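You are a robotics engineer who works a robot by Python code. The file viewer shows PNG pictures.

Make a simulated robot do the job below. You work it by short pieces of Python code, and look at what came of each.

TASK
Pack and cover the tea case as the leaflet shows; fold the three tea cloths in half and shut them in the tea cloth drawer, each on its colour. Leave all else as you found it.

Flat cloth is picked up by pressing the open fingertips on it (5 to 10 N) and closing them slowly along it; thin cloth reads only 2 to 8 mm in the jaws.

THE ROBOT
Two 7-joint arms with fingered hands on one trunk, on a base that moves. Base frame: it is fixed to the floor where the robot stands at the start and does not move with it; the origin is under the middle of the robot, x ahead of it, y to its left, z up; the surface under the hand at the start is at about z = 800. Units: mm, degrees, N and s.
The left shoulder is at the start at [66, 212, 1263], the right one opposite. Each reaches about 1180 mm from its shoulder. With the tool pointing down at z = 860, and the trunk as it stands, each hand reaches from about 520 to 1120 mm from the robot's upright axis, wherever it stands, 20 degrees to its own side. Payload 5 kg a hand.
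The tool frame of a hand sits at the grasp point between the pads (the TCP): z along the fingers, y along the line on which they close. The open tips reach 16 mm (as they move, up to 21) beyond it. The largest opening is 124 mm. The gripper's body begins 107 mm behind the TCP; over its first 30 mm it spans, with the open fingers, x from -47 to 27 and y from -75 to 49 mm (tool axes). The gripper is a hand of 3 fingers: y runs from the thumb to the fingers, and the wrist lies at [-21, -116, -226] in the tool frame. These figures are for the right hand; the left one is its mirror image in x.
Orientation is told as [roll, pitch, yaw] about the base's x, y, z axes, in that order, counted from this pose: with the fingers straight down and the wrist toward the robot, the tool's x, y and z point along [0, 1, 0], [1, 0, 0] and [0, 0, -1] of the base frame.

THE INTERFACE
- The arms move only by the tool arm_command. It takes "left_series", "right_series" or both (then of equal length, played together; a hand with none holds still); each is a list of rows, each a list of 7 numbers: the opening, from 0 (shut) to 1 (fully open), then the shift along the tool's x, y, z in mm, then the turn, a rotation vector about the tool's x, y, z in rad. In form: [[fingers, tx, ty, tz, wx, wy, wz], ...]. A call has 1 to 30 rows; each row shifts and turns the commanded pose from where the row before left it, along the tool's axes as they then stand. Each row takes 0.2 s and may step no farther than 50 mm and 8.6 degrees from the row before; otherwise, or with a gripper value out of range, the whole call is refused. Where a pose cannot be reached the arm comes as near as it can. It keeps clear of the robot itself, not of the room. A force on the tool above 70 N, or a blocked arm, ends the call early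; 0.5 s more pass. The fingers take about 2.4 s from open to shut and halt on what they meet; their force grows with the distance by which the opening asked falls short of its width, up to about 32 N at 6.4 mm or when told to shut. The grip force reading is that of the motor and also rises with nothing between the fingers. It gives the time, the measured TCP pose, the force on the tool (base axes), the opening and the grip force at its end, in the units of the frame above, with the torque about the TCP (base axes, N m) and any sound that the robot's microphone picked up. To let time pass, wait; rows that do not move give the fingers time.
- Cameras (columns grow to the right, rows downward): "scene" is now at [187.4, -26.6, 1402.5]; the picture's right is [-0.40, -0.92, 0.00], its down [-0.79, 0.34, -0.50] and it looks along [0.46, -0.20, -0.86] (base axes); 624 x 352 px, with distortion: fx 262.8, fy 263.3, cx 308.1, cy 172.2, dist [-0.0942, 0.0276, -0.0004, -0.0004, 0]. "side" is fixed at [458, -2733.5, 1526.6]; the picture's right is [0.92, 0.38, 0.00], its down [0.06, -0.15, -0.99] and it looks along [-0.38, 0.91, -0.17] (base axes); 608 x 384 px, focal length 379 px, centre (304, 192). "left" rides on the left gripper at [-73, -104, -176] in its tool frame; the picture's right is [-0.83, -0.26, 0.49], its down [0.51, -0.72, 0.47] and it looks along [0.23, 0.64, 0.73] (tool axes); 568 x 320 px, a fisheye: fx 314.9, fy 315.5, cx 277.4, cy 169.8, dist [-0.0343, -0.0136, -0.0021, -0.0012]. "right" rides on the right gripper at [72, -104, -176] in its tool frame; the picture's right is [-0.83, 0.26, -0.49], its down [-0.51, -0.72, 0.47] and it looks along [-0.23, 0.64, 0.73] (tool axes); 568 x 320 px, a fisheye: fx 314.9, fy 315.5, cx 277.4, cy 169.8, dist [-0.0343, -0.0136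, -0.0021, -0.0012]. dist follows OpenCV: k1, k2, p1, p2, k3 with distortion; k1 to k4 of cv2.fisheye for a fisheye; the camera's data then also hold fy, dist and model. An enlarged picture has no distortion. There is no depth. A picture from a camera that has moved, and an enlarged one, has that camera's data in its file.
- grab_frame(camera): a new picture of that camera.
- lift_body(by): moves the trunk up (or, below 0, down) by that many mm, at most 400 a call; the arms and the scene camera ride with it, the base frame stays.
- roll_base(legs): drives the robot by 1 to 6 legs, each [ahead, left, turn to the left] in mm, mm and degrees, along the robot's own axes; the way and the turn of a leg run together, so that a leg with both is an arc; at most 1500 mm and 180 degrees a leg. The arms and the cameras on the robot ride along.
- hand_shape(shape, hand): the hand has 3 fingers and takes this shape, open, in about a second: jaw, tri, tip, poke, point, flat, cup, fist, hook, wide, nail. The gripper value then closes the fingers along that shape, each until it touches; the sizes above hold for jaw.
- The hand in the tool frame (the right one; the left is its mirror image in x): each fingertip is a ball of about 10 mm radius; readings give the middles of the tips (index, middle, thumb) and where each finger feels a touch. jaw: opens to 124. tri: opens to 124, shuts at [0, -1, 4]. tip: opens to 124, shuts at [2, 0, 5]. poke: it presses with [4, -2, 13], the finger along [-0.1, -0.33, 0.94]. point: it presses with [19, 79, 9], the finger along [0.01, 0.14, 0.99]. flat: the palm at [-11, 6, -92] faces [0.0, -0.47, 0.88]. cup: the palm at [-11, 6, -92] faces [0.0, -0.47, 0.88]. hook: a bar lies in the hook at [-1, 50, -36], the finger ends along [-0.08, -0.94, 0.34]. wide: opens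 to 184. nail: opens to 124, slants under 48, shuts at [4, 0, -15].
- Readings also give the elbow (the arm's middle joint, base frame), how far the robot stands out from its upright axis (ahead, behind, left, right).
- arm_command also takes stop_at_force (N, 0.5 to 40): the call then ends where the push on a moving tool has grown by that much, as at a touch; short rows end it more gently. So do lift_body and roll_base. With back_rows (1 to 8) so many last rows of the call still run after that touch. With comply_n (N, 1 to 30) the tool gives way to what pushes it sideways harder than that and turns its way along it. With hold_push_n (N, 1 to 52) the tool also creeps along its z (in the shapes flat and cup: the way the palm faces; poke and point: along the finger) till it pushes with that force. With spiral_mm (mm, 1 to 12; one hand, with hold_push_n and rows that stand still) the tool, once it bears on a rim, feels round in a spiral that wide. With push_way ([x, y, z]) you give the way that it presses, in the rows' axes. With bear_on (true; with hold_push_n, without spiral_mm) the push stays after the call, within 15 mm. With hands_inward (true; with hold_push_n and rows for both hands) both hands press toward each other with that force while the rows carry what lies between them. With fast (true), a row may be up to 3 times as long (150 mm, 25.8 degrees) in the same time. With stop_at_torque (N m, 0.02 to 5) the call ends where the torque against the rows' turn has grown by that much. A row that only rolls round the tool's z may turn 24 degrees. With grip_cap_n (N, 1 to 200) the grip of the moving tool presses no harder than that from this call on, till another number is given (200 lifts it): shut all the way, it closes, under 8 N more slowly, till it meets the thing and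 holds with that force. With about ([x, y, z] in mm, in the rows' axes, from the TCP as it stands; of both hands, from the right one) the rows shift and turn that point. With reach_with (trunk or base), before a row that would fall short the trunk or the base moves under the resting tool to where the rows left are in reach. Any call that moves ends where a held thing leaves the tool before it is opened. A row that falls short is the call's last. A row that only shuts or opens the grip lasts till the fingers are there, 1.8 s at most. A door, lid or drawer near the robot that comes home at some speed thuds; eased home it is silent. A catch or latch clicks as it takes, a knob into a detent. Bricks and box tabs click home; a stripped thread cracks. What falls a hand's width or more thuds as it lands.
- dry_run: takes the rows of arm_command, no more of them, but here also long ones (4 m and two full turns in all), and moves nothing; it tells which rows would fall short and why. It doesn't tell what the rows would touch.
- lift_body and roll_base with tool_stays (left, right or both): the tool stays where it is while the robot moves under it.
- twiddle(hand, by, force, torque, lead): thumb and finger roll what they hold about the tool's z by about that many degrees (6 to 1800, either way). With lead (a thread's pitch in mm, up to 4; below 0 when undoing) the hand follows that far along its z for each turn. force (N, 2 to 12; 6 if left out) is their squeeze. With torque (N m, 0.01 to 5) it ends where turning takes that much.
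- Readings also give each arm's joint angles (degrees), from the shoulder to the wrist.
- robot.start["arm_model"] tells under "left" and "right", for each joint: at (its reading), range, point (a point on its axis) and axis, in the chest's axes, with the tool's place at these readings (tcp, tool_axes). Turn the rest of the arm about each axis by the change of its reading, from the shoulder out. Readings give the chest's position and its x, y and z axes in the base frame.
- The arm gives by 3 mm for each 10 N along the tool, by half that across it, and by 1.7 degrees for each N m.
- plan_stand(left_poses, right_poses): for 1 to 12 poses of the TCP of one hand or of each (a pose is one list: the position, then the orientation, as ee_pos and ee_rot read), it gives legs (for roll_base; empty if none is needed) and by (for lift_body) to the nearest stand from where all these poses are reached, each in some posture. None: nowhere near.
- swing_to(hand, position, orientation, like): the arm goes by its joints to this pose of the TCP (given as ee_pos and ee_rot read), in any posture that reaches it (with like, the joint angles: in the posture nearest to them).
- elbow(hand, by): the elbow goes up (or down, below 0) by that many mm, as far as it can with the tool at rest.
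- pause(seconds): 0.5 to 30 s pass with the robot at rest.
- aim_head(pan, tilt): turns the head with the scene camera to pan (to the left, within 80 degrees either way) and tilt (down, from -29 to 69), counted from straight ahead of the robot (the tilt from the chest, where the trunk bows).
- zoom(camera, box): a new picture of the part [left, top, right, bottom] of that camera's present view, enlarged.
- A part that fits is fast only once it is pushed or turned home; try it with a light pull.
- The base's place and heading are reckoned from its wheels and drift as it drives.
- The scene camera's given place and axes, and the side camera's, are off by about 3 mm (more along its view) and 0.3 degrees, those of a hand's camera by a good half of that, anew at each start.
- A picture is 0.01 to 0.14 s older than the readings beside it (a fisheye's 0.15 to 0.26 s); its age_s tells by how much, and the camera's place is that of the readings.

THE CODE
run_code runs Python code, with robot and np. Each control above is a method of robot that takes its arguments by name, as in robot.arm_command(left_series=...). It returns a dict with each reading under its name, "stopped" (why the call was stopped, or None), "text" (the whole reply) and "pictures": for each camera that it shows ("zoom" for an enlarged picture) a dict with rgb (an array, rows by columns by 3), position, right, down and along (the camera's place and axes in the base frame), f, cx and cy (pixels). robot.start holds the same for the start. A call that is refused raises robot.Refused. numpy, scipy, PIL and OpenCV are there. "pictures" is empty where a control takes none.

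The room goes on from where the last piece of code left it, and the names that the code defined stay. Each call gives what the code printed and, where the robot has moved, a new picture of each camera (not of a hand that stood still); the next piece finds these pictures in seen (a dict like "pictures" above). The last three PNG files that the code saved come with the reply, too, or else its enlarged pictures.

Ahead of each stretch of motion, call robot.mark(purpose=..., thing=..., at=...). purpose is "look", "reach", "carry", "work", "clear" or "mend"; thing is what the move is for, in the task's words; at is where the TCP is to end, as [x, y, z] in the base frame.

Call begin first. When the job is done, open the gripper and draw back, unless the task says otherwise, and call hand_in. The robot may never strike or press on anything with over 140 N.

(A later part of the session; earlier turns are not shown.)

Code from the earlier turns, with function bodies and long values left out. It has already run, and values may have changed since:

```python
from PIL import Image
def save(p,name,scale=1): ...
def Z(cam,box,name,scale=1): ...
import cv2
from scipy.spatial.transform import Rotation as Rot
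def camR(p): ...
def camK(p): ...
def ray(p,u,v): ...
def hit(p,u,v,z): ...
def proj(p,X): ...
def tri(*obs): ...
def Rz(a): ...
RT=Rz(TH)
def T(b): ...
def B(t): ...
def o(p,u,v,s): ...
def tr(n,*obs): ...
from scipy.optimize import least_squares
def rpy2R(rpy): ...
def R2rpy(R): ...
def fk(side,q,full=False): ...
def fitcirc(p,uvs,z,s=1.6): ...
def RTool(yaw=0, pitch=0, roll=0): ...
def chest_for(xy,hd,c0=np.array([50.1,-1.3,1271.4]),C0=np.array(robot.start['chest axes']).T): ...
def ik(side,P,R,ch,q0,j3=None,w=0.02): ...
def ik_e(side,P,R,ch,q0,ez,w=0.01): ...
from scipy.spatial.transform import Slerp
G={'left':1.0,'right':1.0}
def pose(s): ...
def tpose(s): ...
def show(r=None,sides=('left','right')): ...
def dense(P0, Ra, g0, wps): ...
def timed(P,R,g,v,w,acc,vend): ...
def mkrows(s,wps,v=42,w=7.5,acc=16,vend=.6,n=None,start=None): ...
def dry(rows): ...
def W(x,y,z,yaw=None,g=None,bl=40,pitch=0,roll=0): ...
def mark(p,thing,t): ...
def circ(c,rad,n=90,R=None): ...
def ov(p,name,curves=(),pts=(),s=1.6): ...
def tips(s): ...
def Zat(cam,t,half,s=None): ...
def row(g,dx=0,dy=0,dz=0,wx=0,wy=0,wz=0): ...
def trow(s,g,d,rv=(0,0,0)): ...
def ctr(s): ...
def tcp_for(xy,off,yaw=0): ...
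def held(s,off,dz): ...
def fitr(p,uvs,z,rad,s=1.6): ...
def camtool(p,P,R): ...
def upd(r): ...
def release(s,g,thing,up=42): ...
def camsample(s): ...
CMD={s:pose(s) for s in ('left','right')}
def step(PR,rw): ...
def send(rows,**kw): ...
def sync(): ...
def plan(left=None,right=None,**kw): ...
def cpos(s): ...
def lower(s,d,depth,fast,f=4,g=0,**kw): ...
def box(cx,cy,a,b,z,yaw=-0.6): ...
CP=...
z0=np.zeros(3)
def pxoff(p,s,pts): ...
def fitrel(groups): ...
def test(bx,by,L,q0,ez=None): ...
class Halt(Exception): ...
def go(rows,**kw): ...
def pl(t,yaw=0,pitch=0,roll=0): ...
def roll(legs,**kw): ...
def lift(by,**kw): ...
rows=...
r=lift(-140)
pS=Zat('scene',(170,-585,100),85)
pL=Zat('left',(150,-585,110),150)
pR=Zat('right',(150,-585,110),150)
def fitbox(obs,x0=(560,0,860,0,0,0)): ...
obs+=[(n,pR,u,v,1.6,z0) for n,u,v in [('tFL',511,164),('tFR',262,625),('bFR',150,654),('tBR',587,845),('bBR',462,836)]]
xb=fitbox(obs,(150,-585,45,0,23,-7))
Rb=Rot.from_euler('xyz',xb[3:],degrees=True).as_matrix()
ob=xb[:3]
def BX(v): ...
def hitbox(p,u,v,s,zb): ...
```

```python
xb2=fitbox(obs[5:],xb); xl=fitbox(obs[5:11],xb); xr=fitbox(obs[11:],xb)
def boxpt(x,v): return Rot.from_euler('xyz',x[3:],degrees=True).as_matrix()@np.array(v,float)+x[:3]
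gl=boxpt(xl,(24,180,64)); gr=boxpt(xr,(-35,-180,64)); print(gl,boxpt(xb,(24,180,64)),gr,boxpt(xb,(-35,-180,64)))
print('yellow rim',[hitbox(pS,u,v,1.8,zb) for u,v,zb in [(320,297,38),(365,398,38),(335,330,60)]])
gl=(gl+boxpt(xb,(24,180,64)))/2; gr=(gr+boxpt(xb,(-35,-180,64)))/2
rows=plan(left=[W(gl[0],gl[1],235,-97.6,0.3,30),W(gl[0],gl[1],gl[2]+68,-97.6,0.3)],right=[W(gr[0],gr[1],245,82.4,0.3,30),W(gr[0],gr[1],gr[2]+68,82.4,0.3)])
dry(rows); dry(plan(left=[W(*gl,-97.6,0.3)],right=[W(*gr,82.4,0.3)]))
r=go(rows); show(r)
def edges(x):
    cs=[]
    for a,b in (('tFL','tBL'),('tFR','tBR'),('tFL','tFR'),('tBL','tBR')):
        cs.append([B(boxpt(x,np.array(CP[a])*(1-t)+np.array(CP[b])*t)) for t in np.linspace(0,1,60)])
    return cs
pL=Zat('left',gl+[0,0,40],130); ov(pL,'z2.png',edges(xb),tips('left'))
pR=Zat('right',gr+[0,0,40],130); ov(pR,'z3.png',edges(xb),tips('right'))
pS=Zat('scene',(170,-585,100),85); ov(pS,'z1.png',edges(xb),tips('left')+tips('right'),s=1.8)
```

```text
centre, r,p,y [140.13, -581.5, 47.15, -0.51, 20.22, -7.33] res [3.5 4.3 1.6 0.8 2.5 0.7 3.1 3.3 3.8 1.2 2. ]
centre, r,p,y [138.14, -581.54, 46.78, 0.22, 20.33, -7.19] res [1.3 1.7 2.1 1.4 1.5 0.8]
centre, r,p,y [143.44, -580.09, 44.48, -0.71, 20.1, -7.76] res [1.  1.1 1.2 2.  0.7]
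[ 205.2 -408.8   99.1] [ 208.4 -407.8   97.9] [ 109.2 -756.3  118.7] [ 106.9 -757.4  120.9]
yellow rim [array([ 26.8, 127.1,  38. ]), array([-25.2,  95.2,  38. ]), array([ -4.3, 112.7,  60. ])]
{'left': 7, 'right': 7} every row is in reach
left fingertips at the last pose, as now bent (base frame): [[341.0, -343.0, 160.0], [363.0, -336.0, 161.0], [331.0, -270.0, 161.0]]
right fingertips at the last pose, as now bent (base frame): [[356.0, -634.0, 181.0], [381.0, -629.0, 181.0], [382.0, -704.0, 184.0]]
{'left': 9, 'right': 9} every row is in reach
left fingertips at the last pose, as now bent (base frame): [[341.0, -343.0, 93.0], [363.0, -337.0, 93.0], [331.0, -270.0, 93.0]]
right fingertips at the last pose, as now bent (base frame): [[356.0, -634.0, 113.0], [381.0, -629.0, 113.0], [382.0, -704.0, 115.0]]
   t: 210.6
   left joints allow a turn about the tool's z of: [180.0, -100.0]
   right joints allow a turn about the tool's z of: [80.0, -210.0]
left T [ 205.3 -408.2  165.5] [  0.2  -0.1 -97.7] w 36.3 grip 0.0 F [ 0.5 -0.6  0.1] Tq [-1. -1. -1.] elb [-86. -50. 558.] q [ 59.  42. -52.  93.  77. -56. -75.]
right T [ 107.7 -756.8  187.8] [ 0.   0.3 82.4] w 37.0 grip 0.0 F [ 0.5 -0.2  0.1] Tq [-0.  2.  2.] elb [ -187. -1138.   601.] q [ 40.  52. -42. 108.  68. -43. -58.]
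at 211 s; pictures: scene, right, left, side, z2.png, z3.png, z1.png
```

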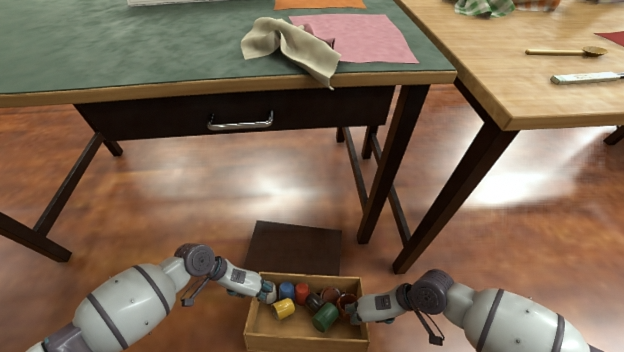

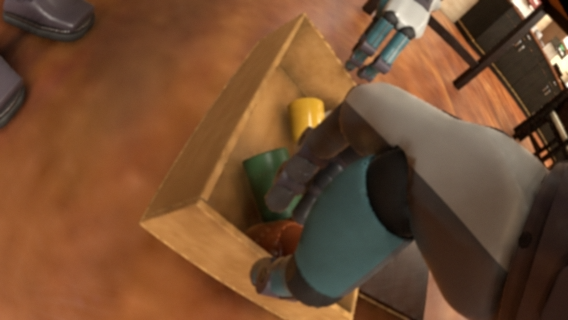

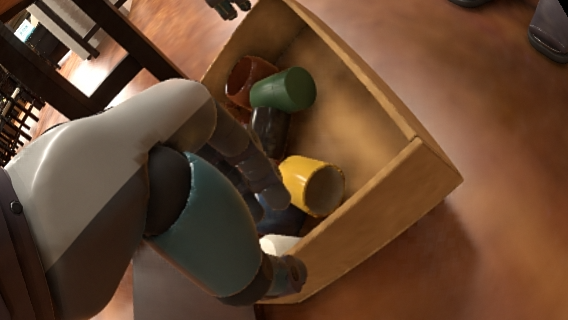

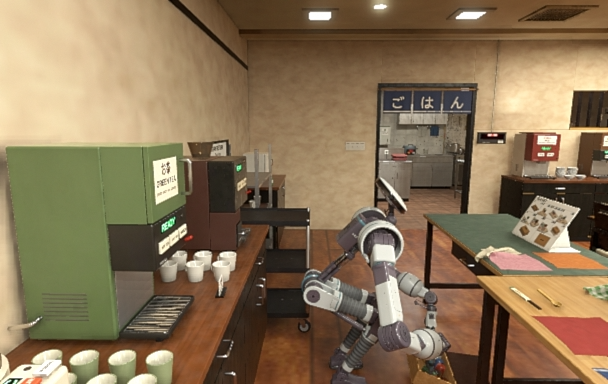

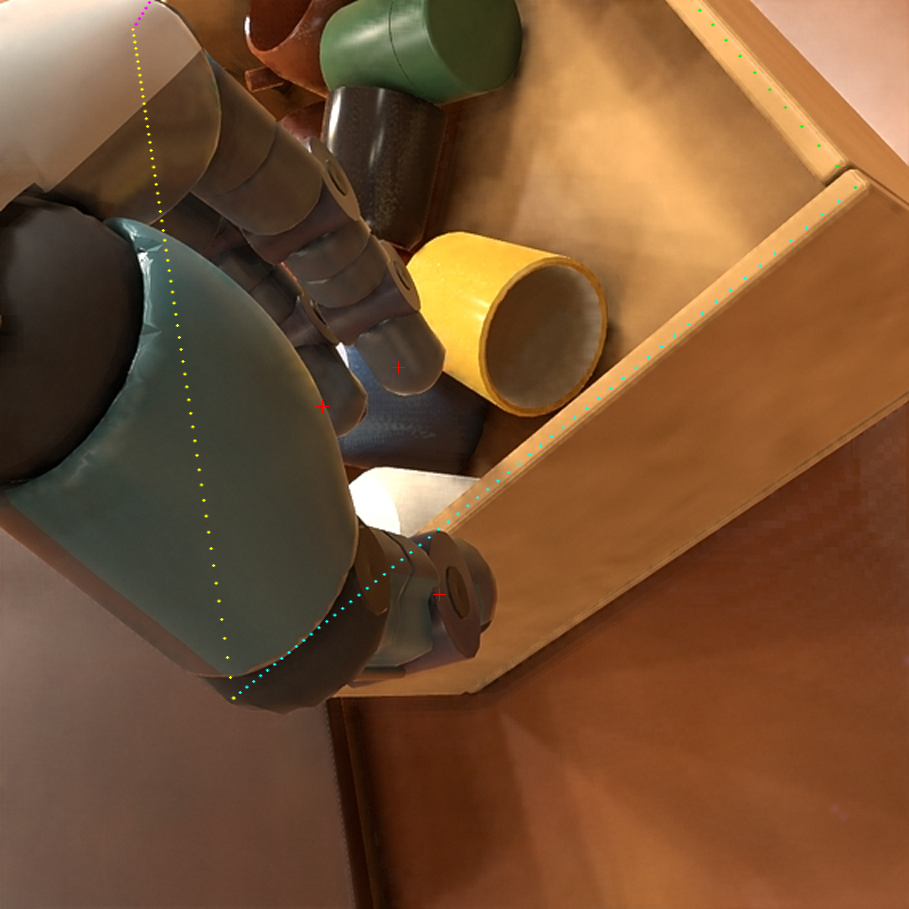

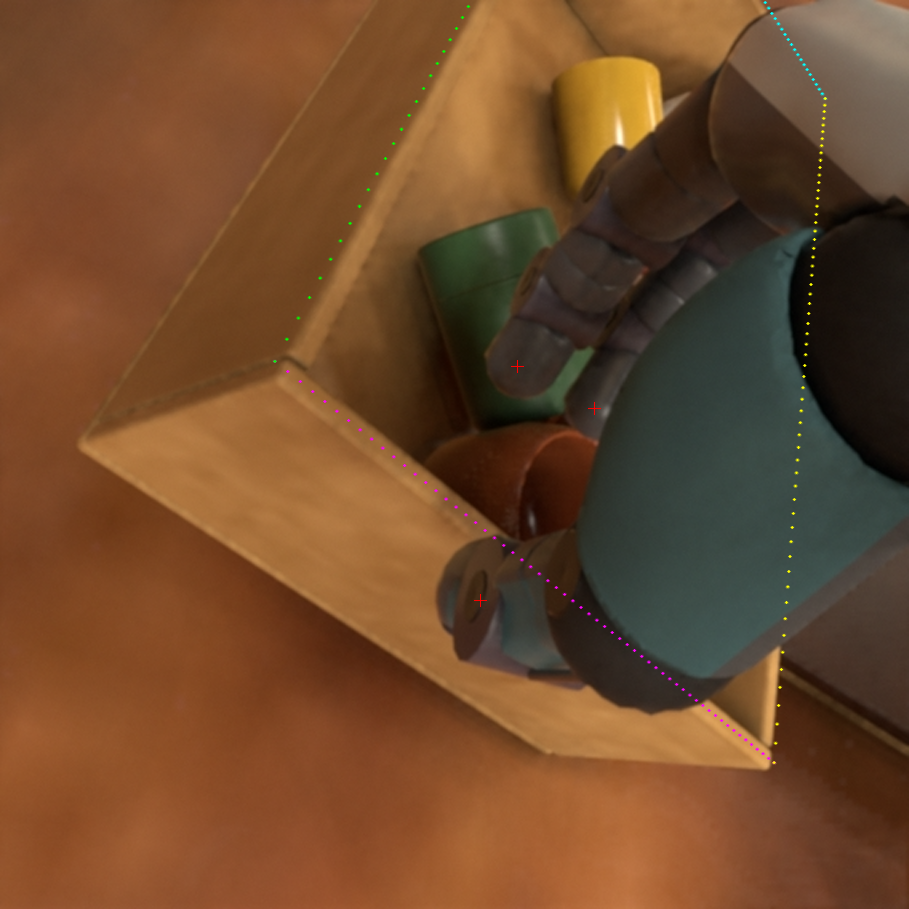

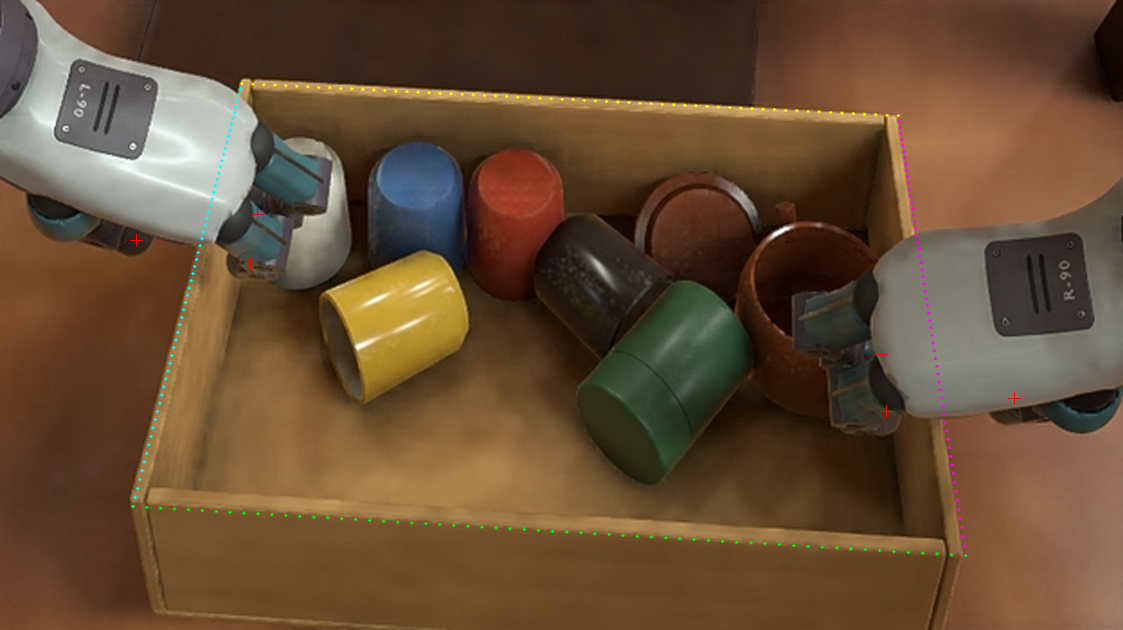

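```python
rows=plan(left=[W(gl[0]-1,gl[1],gl[2]+2,-97.6,0.24)],right=[W(gr[0],gr[1],gr[2]+2,82.4,0.24)],v=8,acc=4)
r=go(rows,stop_at_force=4); show(r)
r=go({'left':[row(0)]*3,'right':[row(0)]*3},grip_cap_n=200); show(r)
for s in ('left','right'): print(s,r[s+'_fingertips'],r.get(s+'_touch'))
pL0=Zat('left',gl+[0,0,20],130); save(pL0,'z2.png',1.6)
pR0=Zat('right',gr+[0,0,20],130); save(pR0,'z3.png',1.6)
pS=Zat('scene',(170,-585,100),85); save(pS,'z1.png',1.8)
```

```text
t: 214.0
   left joints allow a turn about the tool's z of: [180.0, -100.0]
   right joints allow a turn about the tool's z of: [80.0, -210.0]
left T [ 204.9 -407.5   99.1] [  0.2   0.  -97.7] w 30.2 grip 0.1 F [ 0.2 -0.2  0.5] Tq [ 2.  2. -2.] elb [-80. -78. 534.] q [ 59.  38. -53.  83.  79. -53. -83.]
right T [ 108.  -758.   120.6] [-0.1  0.3 82.3] w 30.1 grip 0.0 F [-0.6 -0.6 -0.5] Tq [-1. -2. -1.] elb [ -183. -1111.   572.] q [ 41.  47. -44.  99.  70. -40. -66.]
   t: 216.4
   left joints allow a turn about the tool's z of: [180.0, -100.0]
   right joints allow a turn about the tool's z of: [80.0, -210.0]
left T [ 205.  -407.7   99.4] [  0.   -0.3 -97.3] w 0.0 grip 32.3 F [ 0.2 -1.4  0.2] Tq [-13.   5.  10.] elb [-80. -78. 534.] q [ 59.  38. -53.  83.  79. -53. -83.]
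right T [ 108.1 -758.   120.2] [-0.1  0.2 82.3] w 1.5 grip 31.7 F [ 0.2 -0.2  0.2] Tq [ 8.  0. -8.] elb [ -183. -1111.   572.] q [ 41.  47. -44.  99.  70. -40. -66.]
left [[-9.2, 9.0, 5.8], [15.1, 9.4, 4.0], [0.1, -12.3, 4.5]] [[-8.6, 2.1, 5.7], [14.5, 1.8, 4.0], [-0.1, -5.7, 3.6]]
right [[8.7, 6.7, 4.6], [-14.7, 7.8, 4.6], [-0.3, -13.8, 3.0]] [[9.1, 0.0, 5.4], [-15.4, 0.8, 3.6], [-1.0, -6.2, 2.7]]
at 216 s; pictures: scene, right, left, side, z2.png, z3.png, z1.png
```

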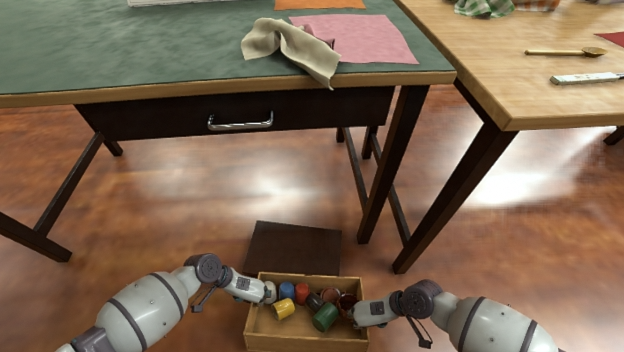

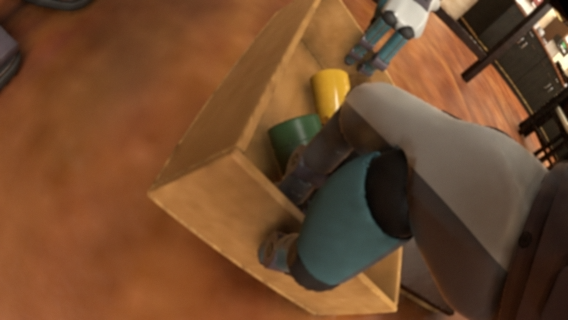

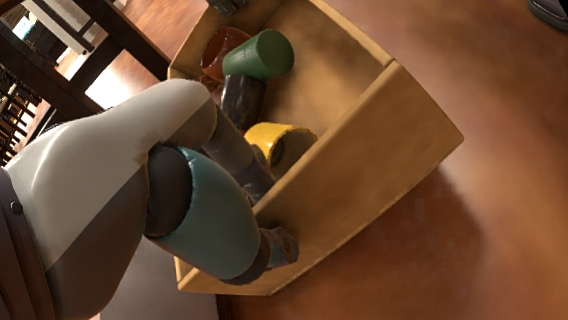

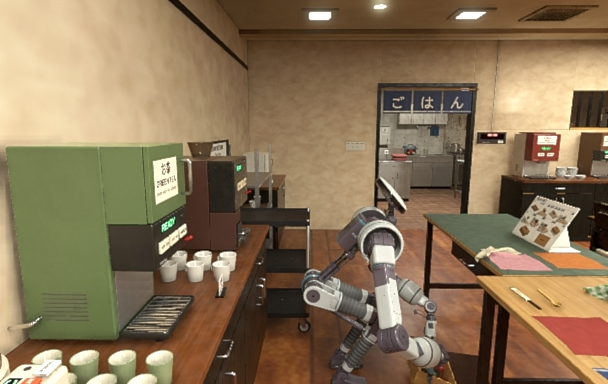

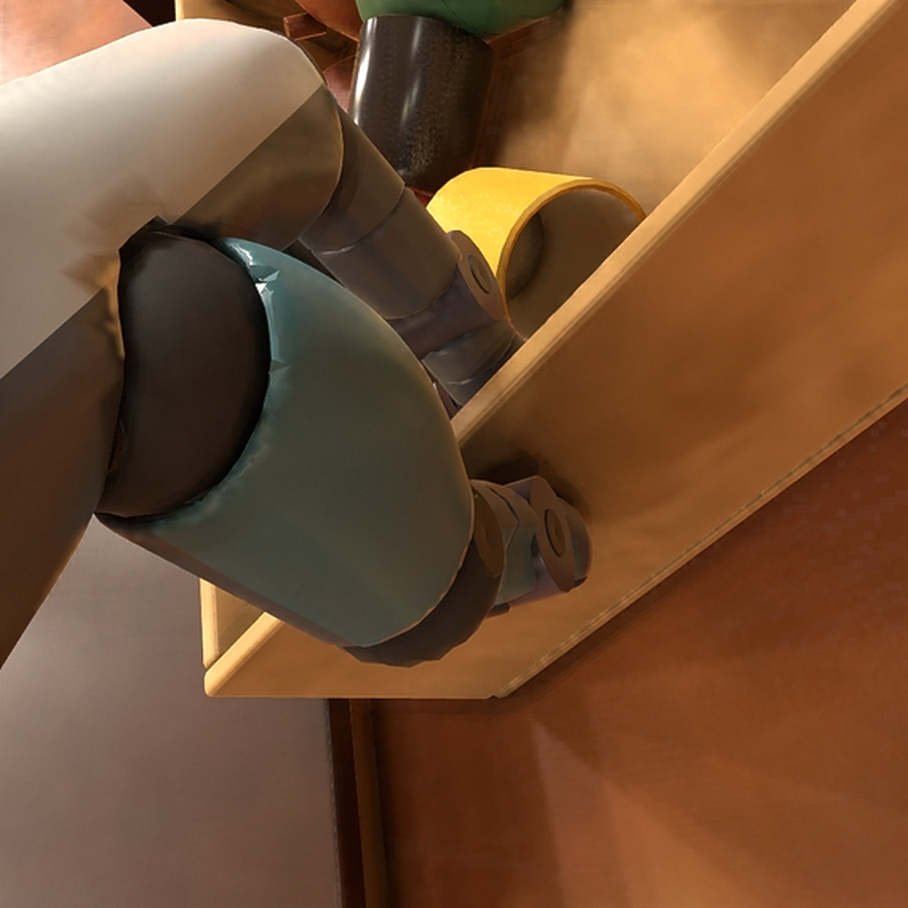

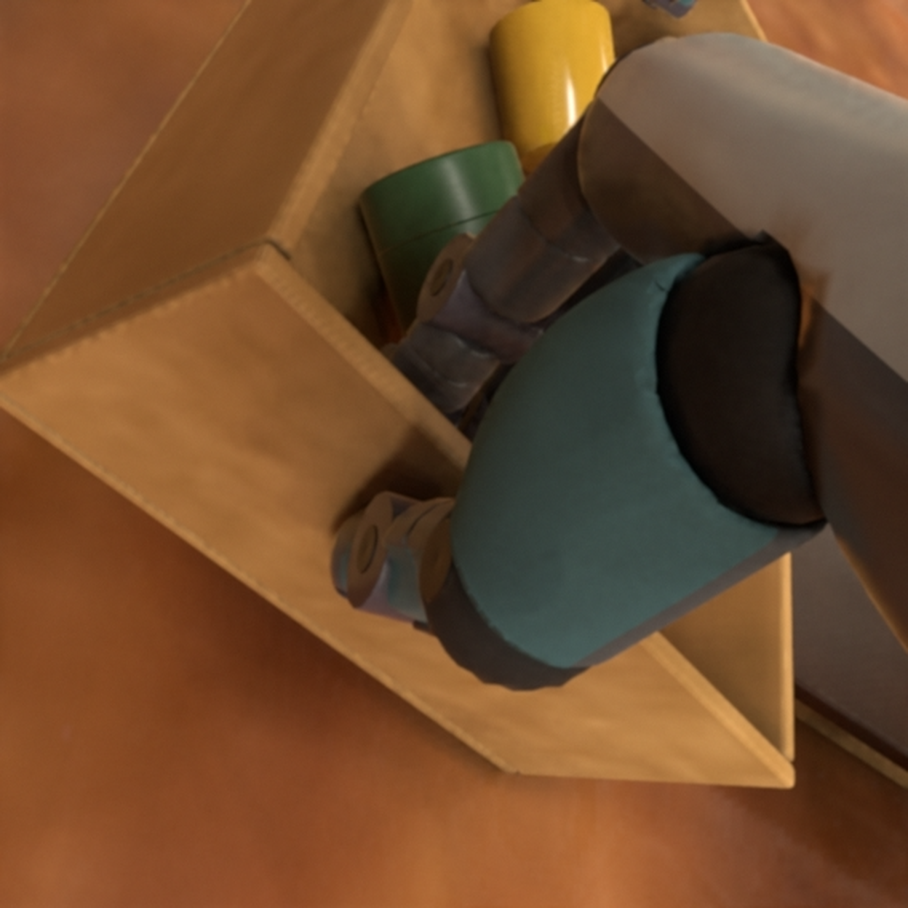

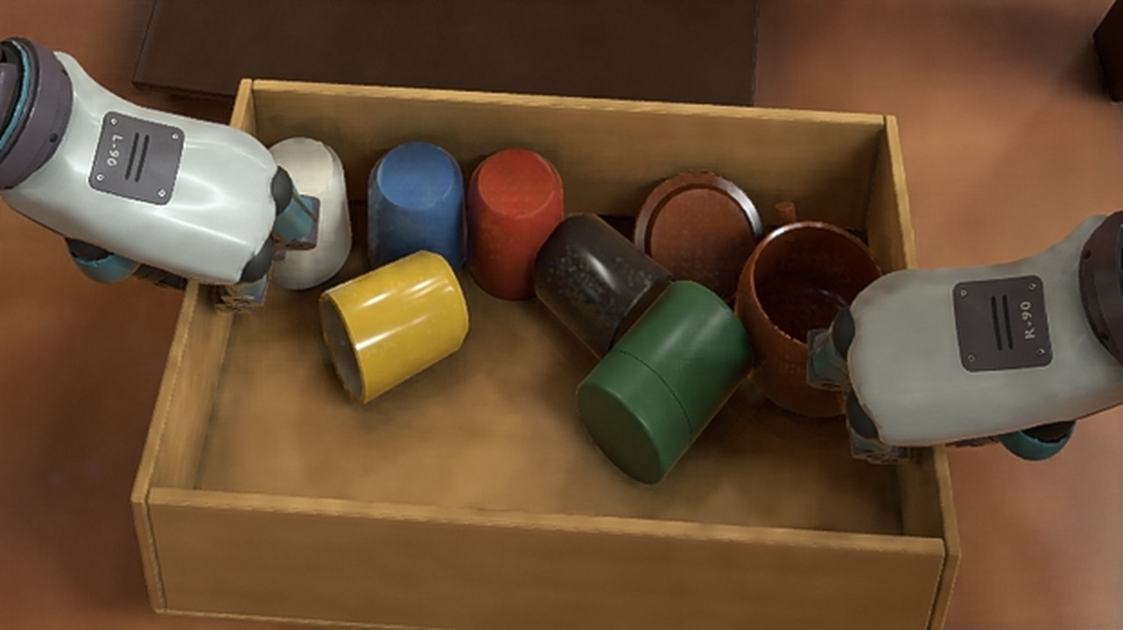

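```python
def both(d,g=0): return {s:[trow(s,g,x) for x in d] for s in ('left','right')}
def snap(): return {s:robot.grab_frame(camera=s)['pictures'][s] for s in ('left','right')}
def track(a,b,s,pts):
    ga=cv2.cvtColor(np.asarray(a[s]['rgb']).astype(np.uint8),cv2.COLOR_RGB2GRAY); gb=cv2.cvtColor(np.asarray(b[s]['rgb']).astype(np.uint8),cv2.COLOR_RGB2GRAY)
    p0=np.float32(pts).reshape(-1,1,2); p1,st_,_=cv2.calcOpticalFlowPyrLK(ga,gb,p0,None,winSize=(15,15),maxLevel=2); return (p1-p0).reshape(-1,2).round(1).tolist()
A0=snap()
r=go(both([(0,0,3),(-1,0,5),(-2,0,6),(-2,0,5),(0,0,3)])); show(r)
A1=snap()
r=upd(robot.pause(seconds=2.0)); show(r)
A2=snap()
for s in ('left','right'): print(s,r[s+'_fingertips'],r.get(s+'_touch'))
PT={'left':[(394,60),(270,32)],'right':[(236,150),(303,115)]}
for s in PT: print(s,track(A0,A1,s,PT[s]),track(A1,A2,s,PT[s]))
im=np.vstack([np.hstack([A[s]['rgb'] for s in ('left','right')]) for A in (A0,A1,A2)]); Image.fromarray(im.astype(np.uint8)).save('z1.png')
```

```text
t: 217.7
   left joints allow a turn about the tool's z of: [180.0, -100.0]
   right joints allow a turn about the tool's z of: [80.0, -210.0]
left T [ 200.4 -407.7  120.2] [ -0.3  -0.3 -97.5] w 0.0 grip 32.1 F [-0.7 -1.5 -5.9] Tq [-8. 17.  6.] elb [-87. -67. 546.] q [ 58.  39. -53.  87.  78. -54. -80.]
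right T [ 101.  -756.1  141.5] [ 0.2  0.1 82.4] w 0.5 grip 32.2 F [ 0.3  2.2 -6.3] Tq [ 10.  10. -11.] elb [ -188. -1119.   580.] q [ 40.  49. -44. 102.  69. -41. -63.]
   t: 219.7
left T [ 200.5 -408.   120.1] [ -0.4  -0.4 -97.5] w 0.0 grip 31.8 F [-0.5 -1.8 -7.3] Tq [-4. 14.  9.] elb [-87. -67. 546.] q [ 58.  39. -53.  86.  78. -54. -80.]
right T [ 101.1 -756.3  141.6] [ 0.2  0.1 82.4] w 0.5 grip 31.9 F [ 0.7  1.9 -6.3] Tq [12. 14. -9.] elb [ -188. -1119.   580.] q [ 40.  49. -44. 102.  69. -41. -63.]
left [[-8.9, 8.3, 6.3], [15.1, 9.4, 4.0], [0.1, -12.3, 4.5]] [[-9.2, 2.4, 5.8], [15.1, 1.8, 3.9], [-0.1, -5.4, 4.0]]
right [[8.7, 6.7, 4.6], [-14.7, 7.8, 4.6], [-0.3, -13.8, 3.0]] [[8.8, 0.9, 5.5], [-14.9, 1.2, 4.5], [0.5, -5.8, 3.3]]
left [[-14.699999809265137, -6.599999904632568], [0.5, -0.5]] [[-1.399999976158142, -0.30000001192092896], [-1.100000023841858, -0.30000001192092896]]
right [[10.199999809265137, 1.5], [-1.600000023841858, -1.600000023841858]] [[-0.699999988079071, -0.5], [0.20000000298023224, 0.699999988079071]]
at 220 s; pictures: scene, right, left, side, z1.png
```

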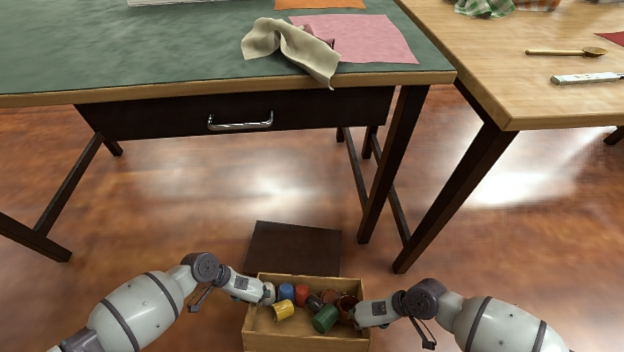

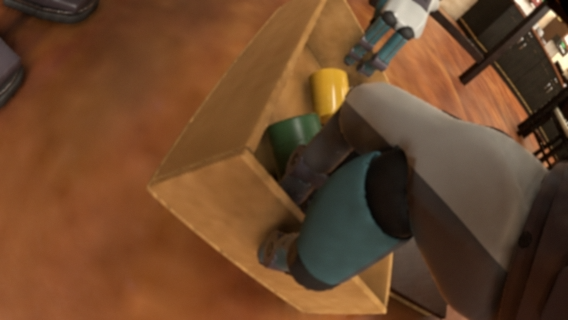

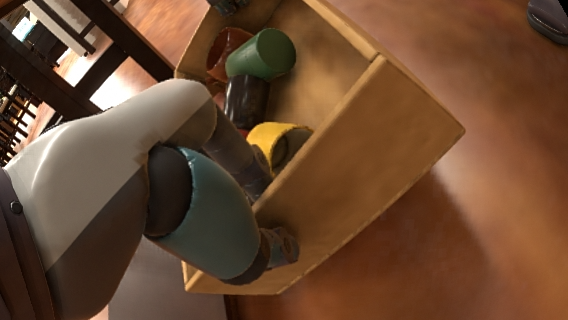

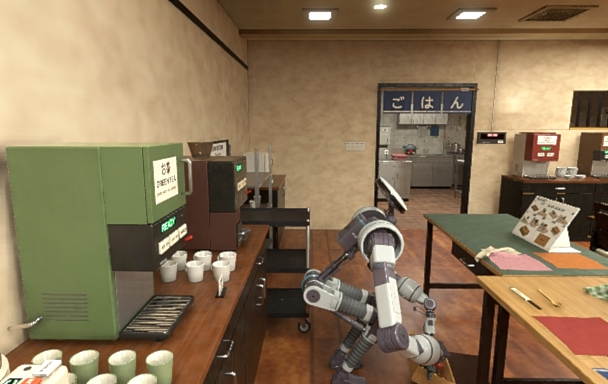

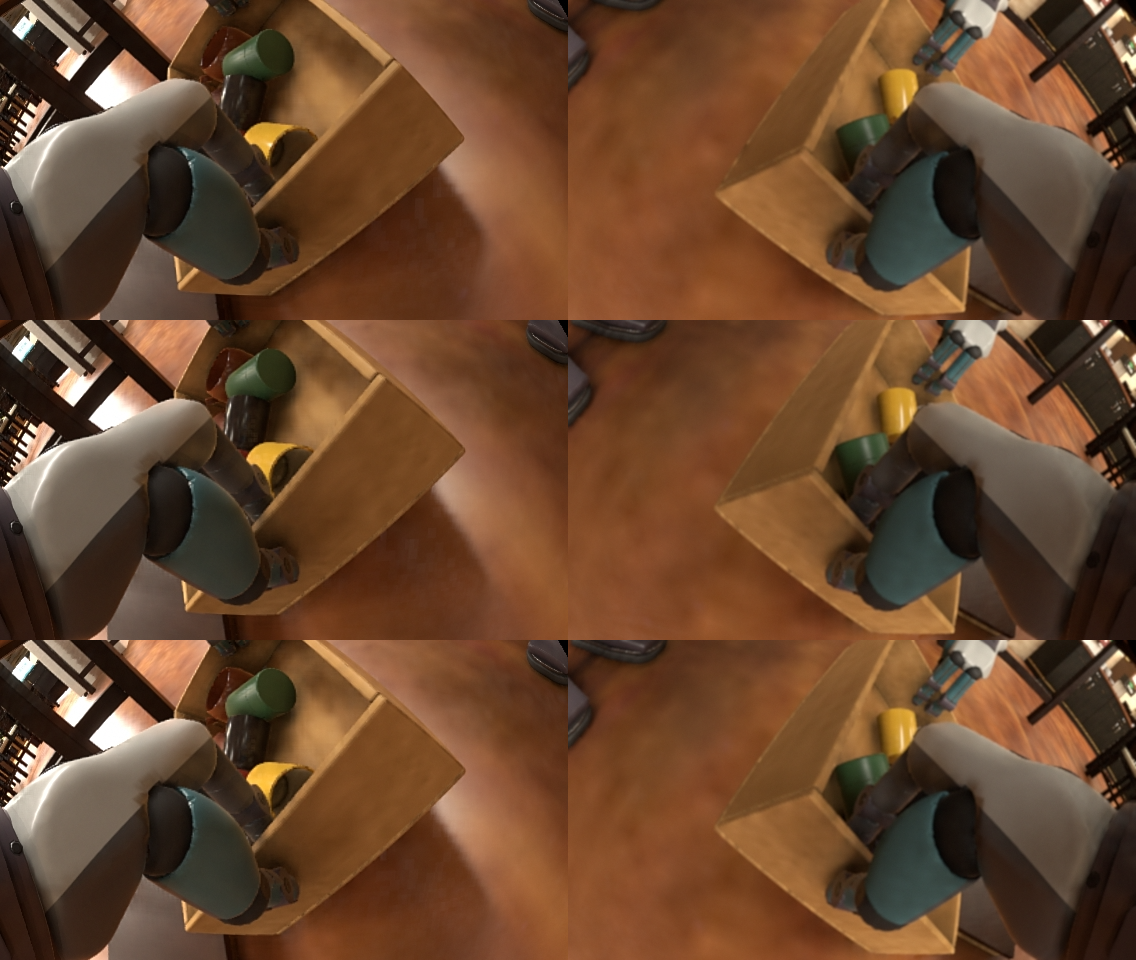

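```python
r=go(both([(0,0,4),(0,0,7),(0,0,8),(0,0,7),(0,0,4)])); show(r)
A3=snap()
r=upd(robot.pause(seconds=1.5)); show(r)
A4=snap()
for s in ('left','right'): print(s,r[s+'_fingertips'],r.get(s+'_touch'))
PT={'left':[(379,54),(464,130)],'right':[(246,148),(148,188)]}
for s in PT: print(s,track(A2,A3,s,PT[s]),track(A3,A4,s,PT[s]))
im=np.vstack([np.hstack([A[s]['rgb'] for s in ('left','right')]) for A in (A2,A3,A4)]); Image.fromarray(im.astype(np.uint8)).save('z1.png')
pS=Zat('scene',(150,-585,150),95); save(pS,'z2.png',1.8)
q=Zat('side',(150,-585,150),50); save(q,'z3.png',1.6)
```

```text
t: 221.4
   left joints allow a turn about the tool's z of: [180.0, -100.0]
   right joints allow a turn about the tool's z of: [80.0, -210.0]
left T [ 200.6 -408.2  149.9] [ -0.4  -0.4 -97.5] w 0.0 grip 32.0 F [-1.1 -0.7 -6.5] Tq [-2. 16.  8.] elb [-88. -54. 554.] q [ 59.  41. -52.  91.  77. -55. -76.]
right T [ 101.8 -756.6  172.5] [ 0.2  0.1 82.4] w 0.5 grip 32.2 F [ 1.2  0.5 -7.3] Tq [ 15.   9. -11.] elb [ -193. -1134.   595.] q [ 40.  51. -43. 107.  68. -42. -59.]
   t: 222.9
left T [ 200.5 -408.2  149.8] [ -0.4  -0.4 -97.5] w 0.0 grip 32.1 F [-1.  -0.4 -6.4] Tq [-3. 17.  6.] elb [-88. -54. 554.] q [ 59.  41. -52.  91.  77. -55. -76.]
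right T [ 101.8 -756.6  172.6] [ 0.2  0.1 82.4] w 0.5 grip 32.0 F [ 0.4  1.1 -7.6] Tq [10. 13. -8.] elb [ -193. -1134.   595.] q [ 40.  51. -43. 107.  68. -42. -59.]
left [[-8.9, 8.3, 6.3], [15.1, 9.4, 4.0], [0.1, -12.3, 4.5]] [[-9.3, 2.2, 5.9], [14.9, 1.9, 4.3], [-0.2, -5.2, 4.2]]
right [[8.7, 6.7, 4.6], [-14.7, 7.8, 4.6], [1.2, -14.3, 3.0]] [[9.6, 1.2, 5.2], [-15.8, 1.3, 4.3], [0.5, -6.2, 2.7]]
left [[-1.7000000476837158, -0.30000001192092896], [0.30000001192092896, -0.6000000238418579]] [[0.5, 0.20000000298023224], [-0.0, 0.30000001192092896]]
right [[0.10000000149011612, -0.10000000149011612], [-1.2999999523162842, -1.5]] [[0.800000011920929, 1.399999976158142], [8.600000381469727, 6.699999809265137]]
at 223 s; pictures: scene, right, left, side, z1.png, z2.png, z3.png
```

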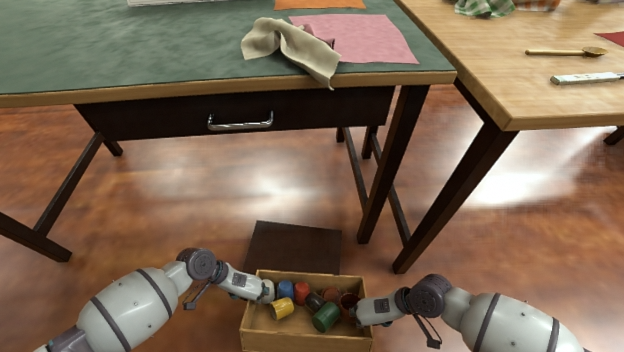

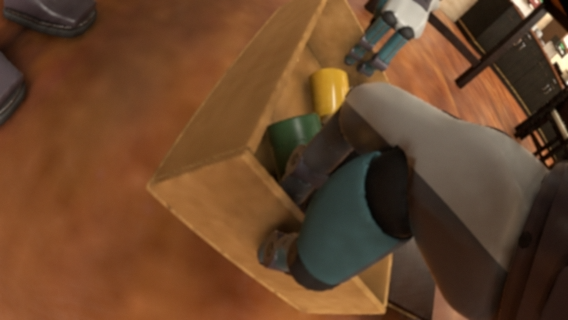

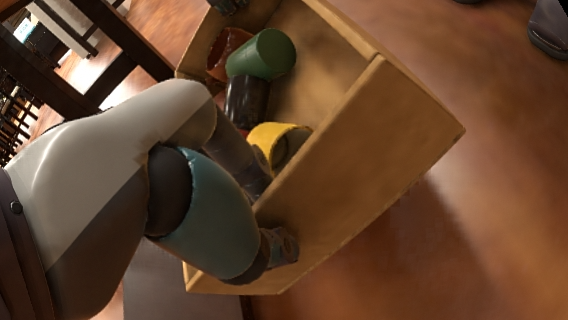

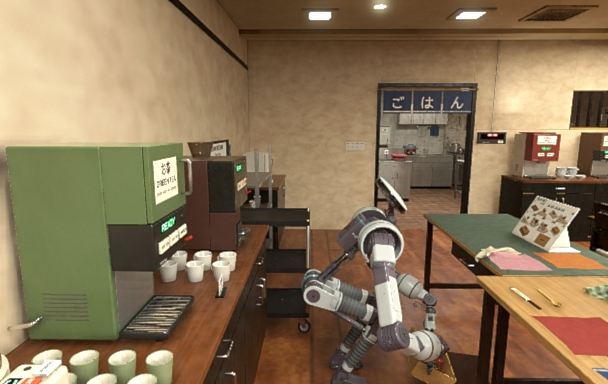

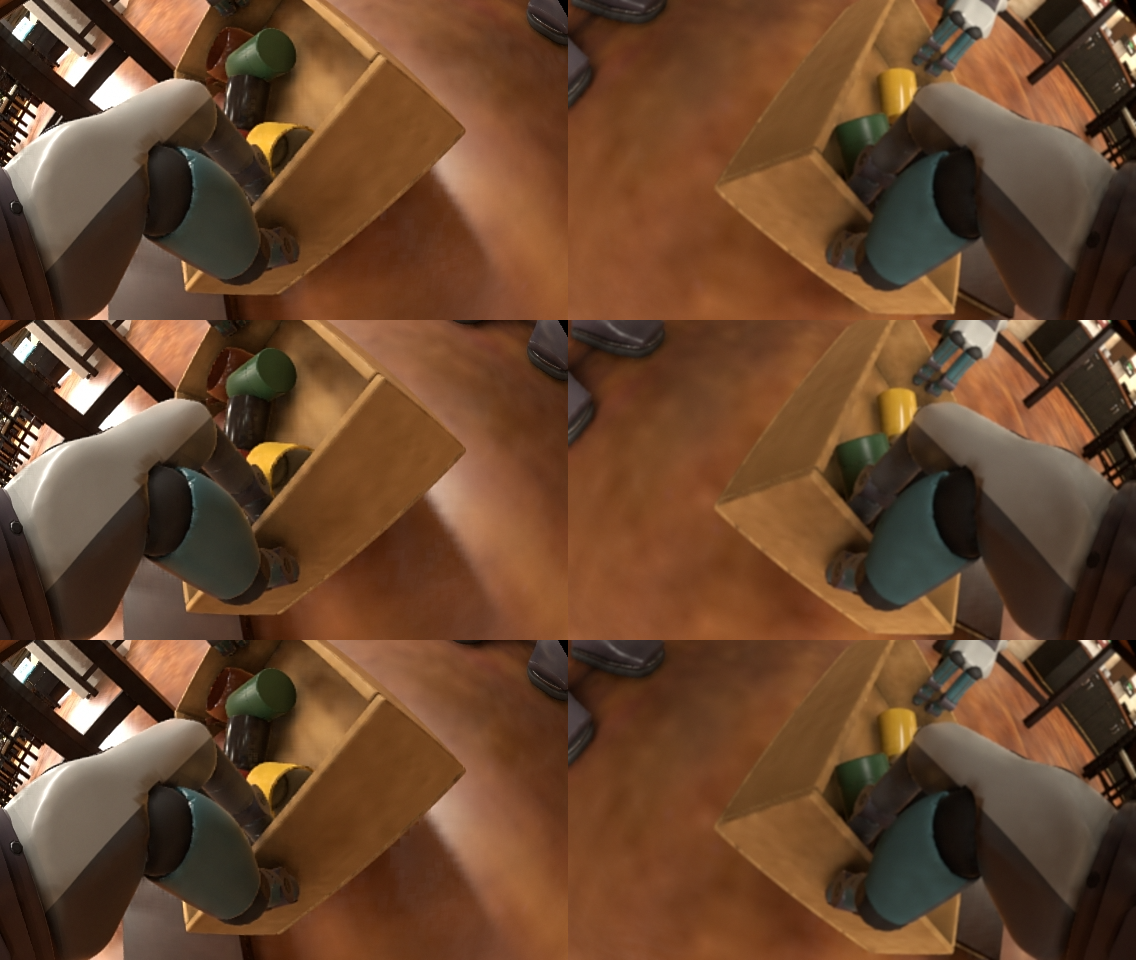

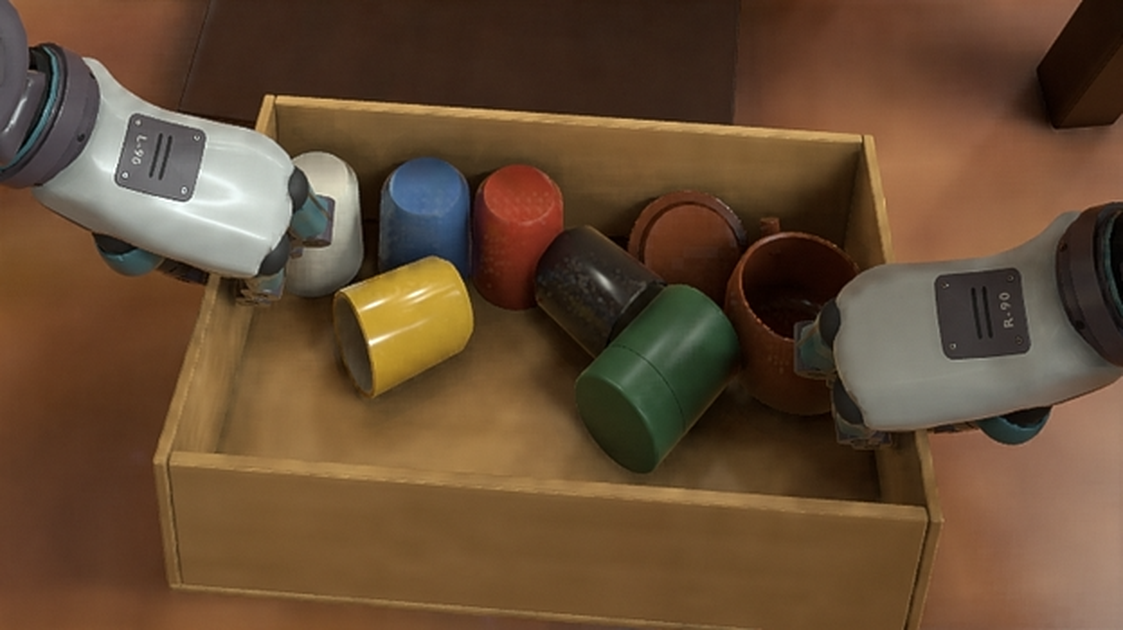

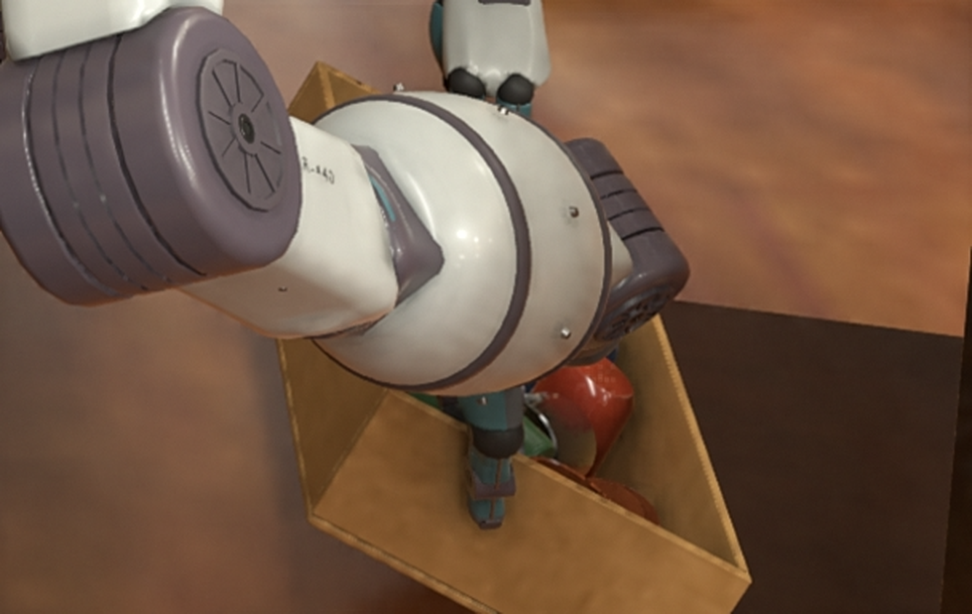

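```python
def rigid(wps,centre=None,sides=('left','right'),v=35,w=5,acc=8,vend=.6,g=None):
    # wps: (centre position T, rotation matrix in T relative to now, blend)
    c0=np.mean([T(CMD[s][0]) for s in sides],0) if centre is None else np.array(centre,float)
    P,R,_=dense(c0,np.eye(3),0,[(w_[0],w_[1],0,w_[2] if len(w_)>2 else 40) for w_ in wps]); t=timed(P,R,_,v,w,acc,vend)
    n=int(np.ceil(t[-1])); tt=np.linspace(0,t[-1],n+1); Pi=np.stack([np.interp(tt,t,P[:,k]) for k in range(3)],1); Ri=Slerp(t,R)(tt).as_matrix()
    rows={}
    for s in sides:
        off=T(CMD[s][0])-c0; R0_=RT.T@CMD[s][1]; PP=[Pi[k]+Ri[k]@off for k in range(n+1)]; RR=[Ri[k]@R0_ for k in range(n+1)]
        rows[s]=[row(G[s] if g is None else g,*(RR[k].T@(PP[k+1]-PP[k])),*Rot.from_matrix(RR[k].T@RR[k+1]).as_rotvec()) for k in range(n)]
    return rows
def E(r=0,p=0,y=0): return Rot.from_euler('xyz',[r,p,y],degrees=True).as_matrix()
def mid(): return (cpos('left')+cpos('right'))/2
mark('mend','cover with the tea set in it',(190,-400,1010))
r=lift(340); show(r)
A5=snap()
for s in PT: print(s,track(A4,A5,s,PT[s]),r[s+'_fingertips'])
m=mid(); print(m)
rows=rigid([((m[0],m[1]+10,1022),E(0,0,7.0))],v=36,acc=6)
dry(rows)
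```

```text
chest T [-293.  -561.8 1271.3] bow 25.3 [-455.0, 109.0] [639.0, 260.0, 550.0, 646.0]
   t: 227.6
left T [ 199.  -408.6  489.5] [  0.1   0.1 -97.3] w 0.0 grip 32.1 F [-0.6 -2.3 -6.9] Tq [-8. 15.  8.] elb [-131. -107.  874.] q [ 42.  33. -45.  80.  76. -63. -82.]
right T [ 103.7 -756.1  512.3] [ 0.   0.3 82.2] w 0.4 grip 31.9 F [ 0.5  2.1 -7.5] Tq [11.  7. -5.] elb [ -213. -1110.   926.] q [ 30.  48. -46.  99.  73. -46. -62.]
left [[-5.900000095367432, -1.100000023841858], [1.7000000476837158, -2.0]] [[-8.9, 8.3, 6.3], [15.1, 9.4, 4.0], [0.1, -12.3, 4.5]]
right [[-0.699999988079071, 0.10000000149011612], [-0.800000011920929, -1.600000023841858]] [[8.7, 6.7, 4.6], [-14.7, 7.8, 4.6], [1.2, -14.3, 3.0]]
[ 151.3 -582.4  500.9]
{'left': 21, 'right': 21} every row is in reach
left fingertips at the last pose, as now bent (base frame): [[303.0, -311.0, 1006.0], [326.0, -303.0, 1008.0], [304.0, -289.0, 1008.0]]
right fingertips at the last pose, as now bent (base frame): [[377.0, -654.0, 1028.0], [399.0, -645.0, 1029.0], [391.0, -671.0, 1030.0]]
at 228 s; pictures: scene, right, left, side
```

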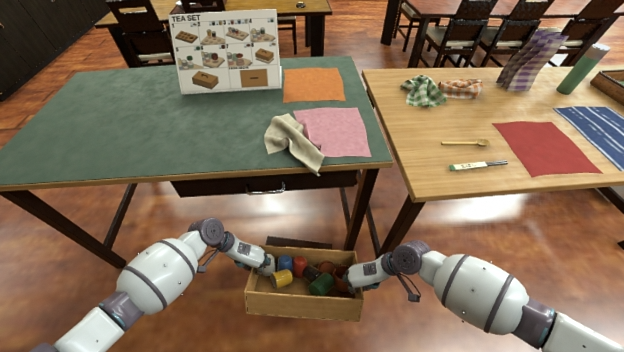

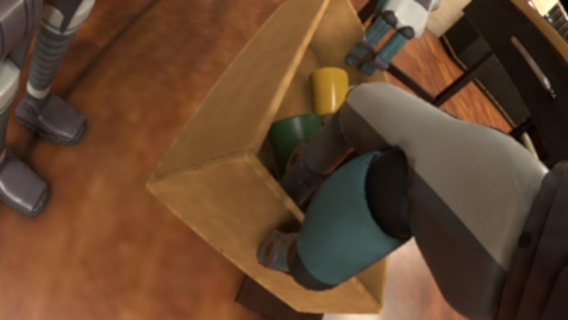

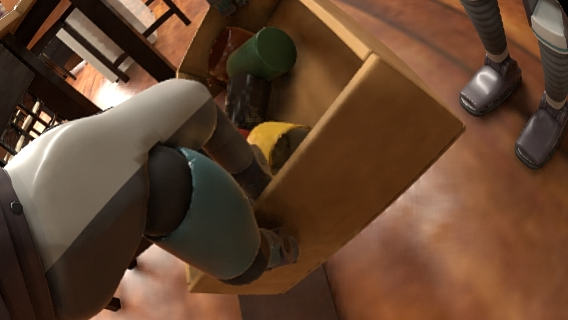

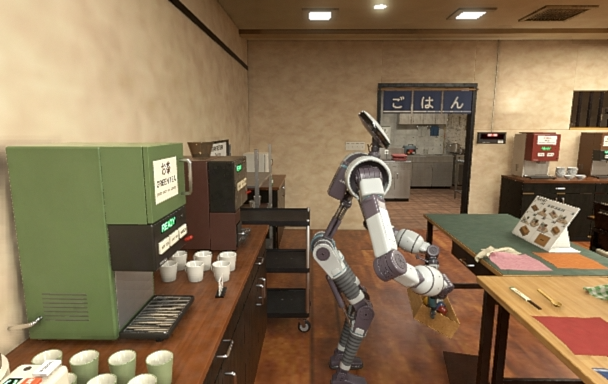

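```python
r=go(rows); show(r)
A6=snap()
for s in PT: print(s,track(A5,A6,s,PT[s]),r[s+'_fingertips'],r.get(s+'_touch'))
q=Zat('side',(150,-585,990),50); save(q,'z3.png',1.6)
```

```text
t: 232.2
   left joints allow a turn about the tool's z of: [160.0, -70.0]
   right joints allow a turn about the tool's z of: [30.0, -170.0]
left T [ 177.3 -391.7 1011.9] [  0.1  -0.1 -90.8] w 0.0 grip 31.9 F [-0.8 -7.6 -5.6] Tq [-11.  16.   8.] elb [ -64.   12. 1035.] q [ 62.  51. -28. 126.  94. -88. -33.]
right T [ 123.7 -751.4 1033.1] [ 0.1 -0.1 89.4] w 0.3 grip 32.2 F [ 0.6  7.  -7.3] Tq [15. 11. -3.] elb [ -108. -1191.  1091.] q [ 61.  63. -28. 134. 101. -81. -30.]
left [[-10.699999809265137, -4.199999809265137], [-17.600000381469727, -6.199999809265137]] [[-9.1, 8.9, 5.8], [15.0, 9.9, 4.5], [0.1, -12.3, 4.5]] [[-8.5, 3.2, 6.3], [15.4, 2.3, 5.4], [-0.3, -3.4, 3.8]]
right [[-14.5, -47.79999923706055], [-0.30000001192092896, -3.5999999046325684]] [[6.6, 7.9, 4.7], [-13.1, 7.5, 5.4], [0.0, -12.7, 3.6]] [[7.9, 1.4, 4.3], [-14.4, 0.7, 5.2], [0.0, -4.6, 3.0]]
at 232 s; pictures: scene, right, left, side, z3.png
```

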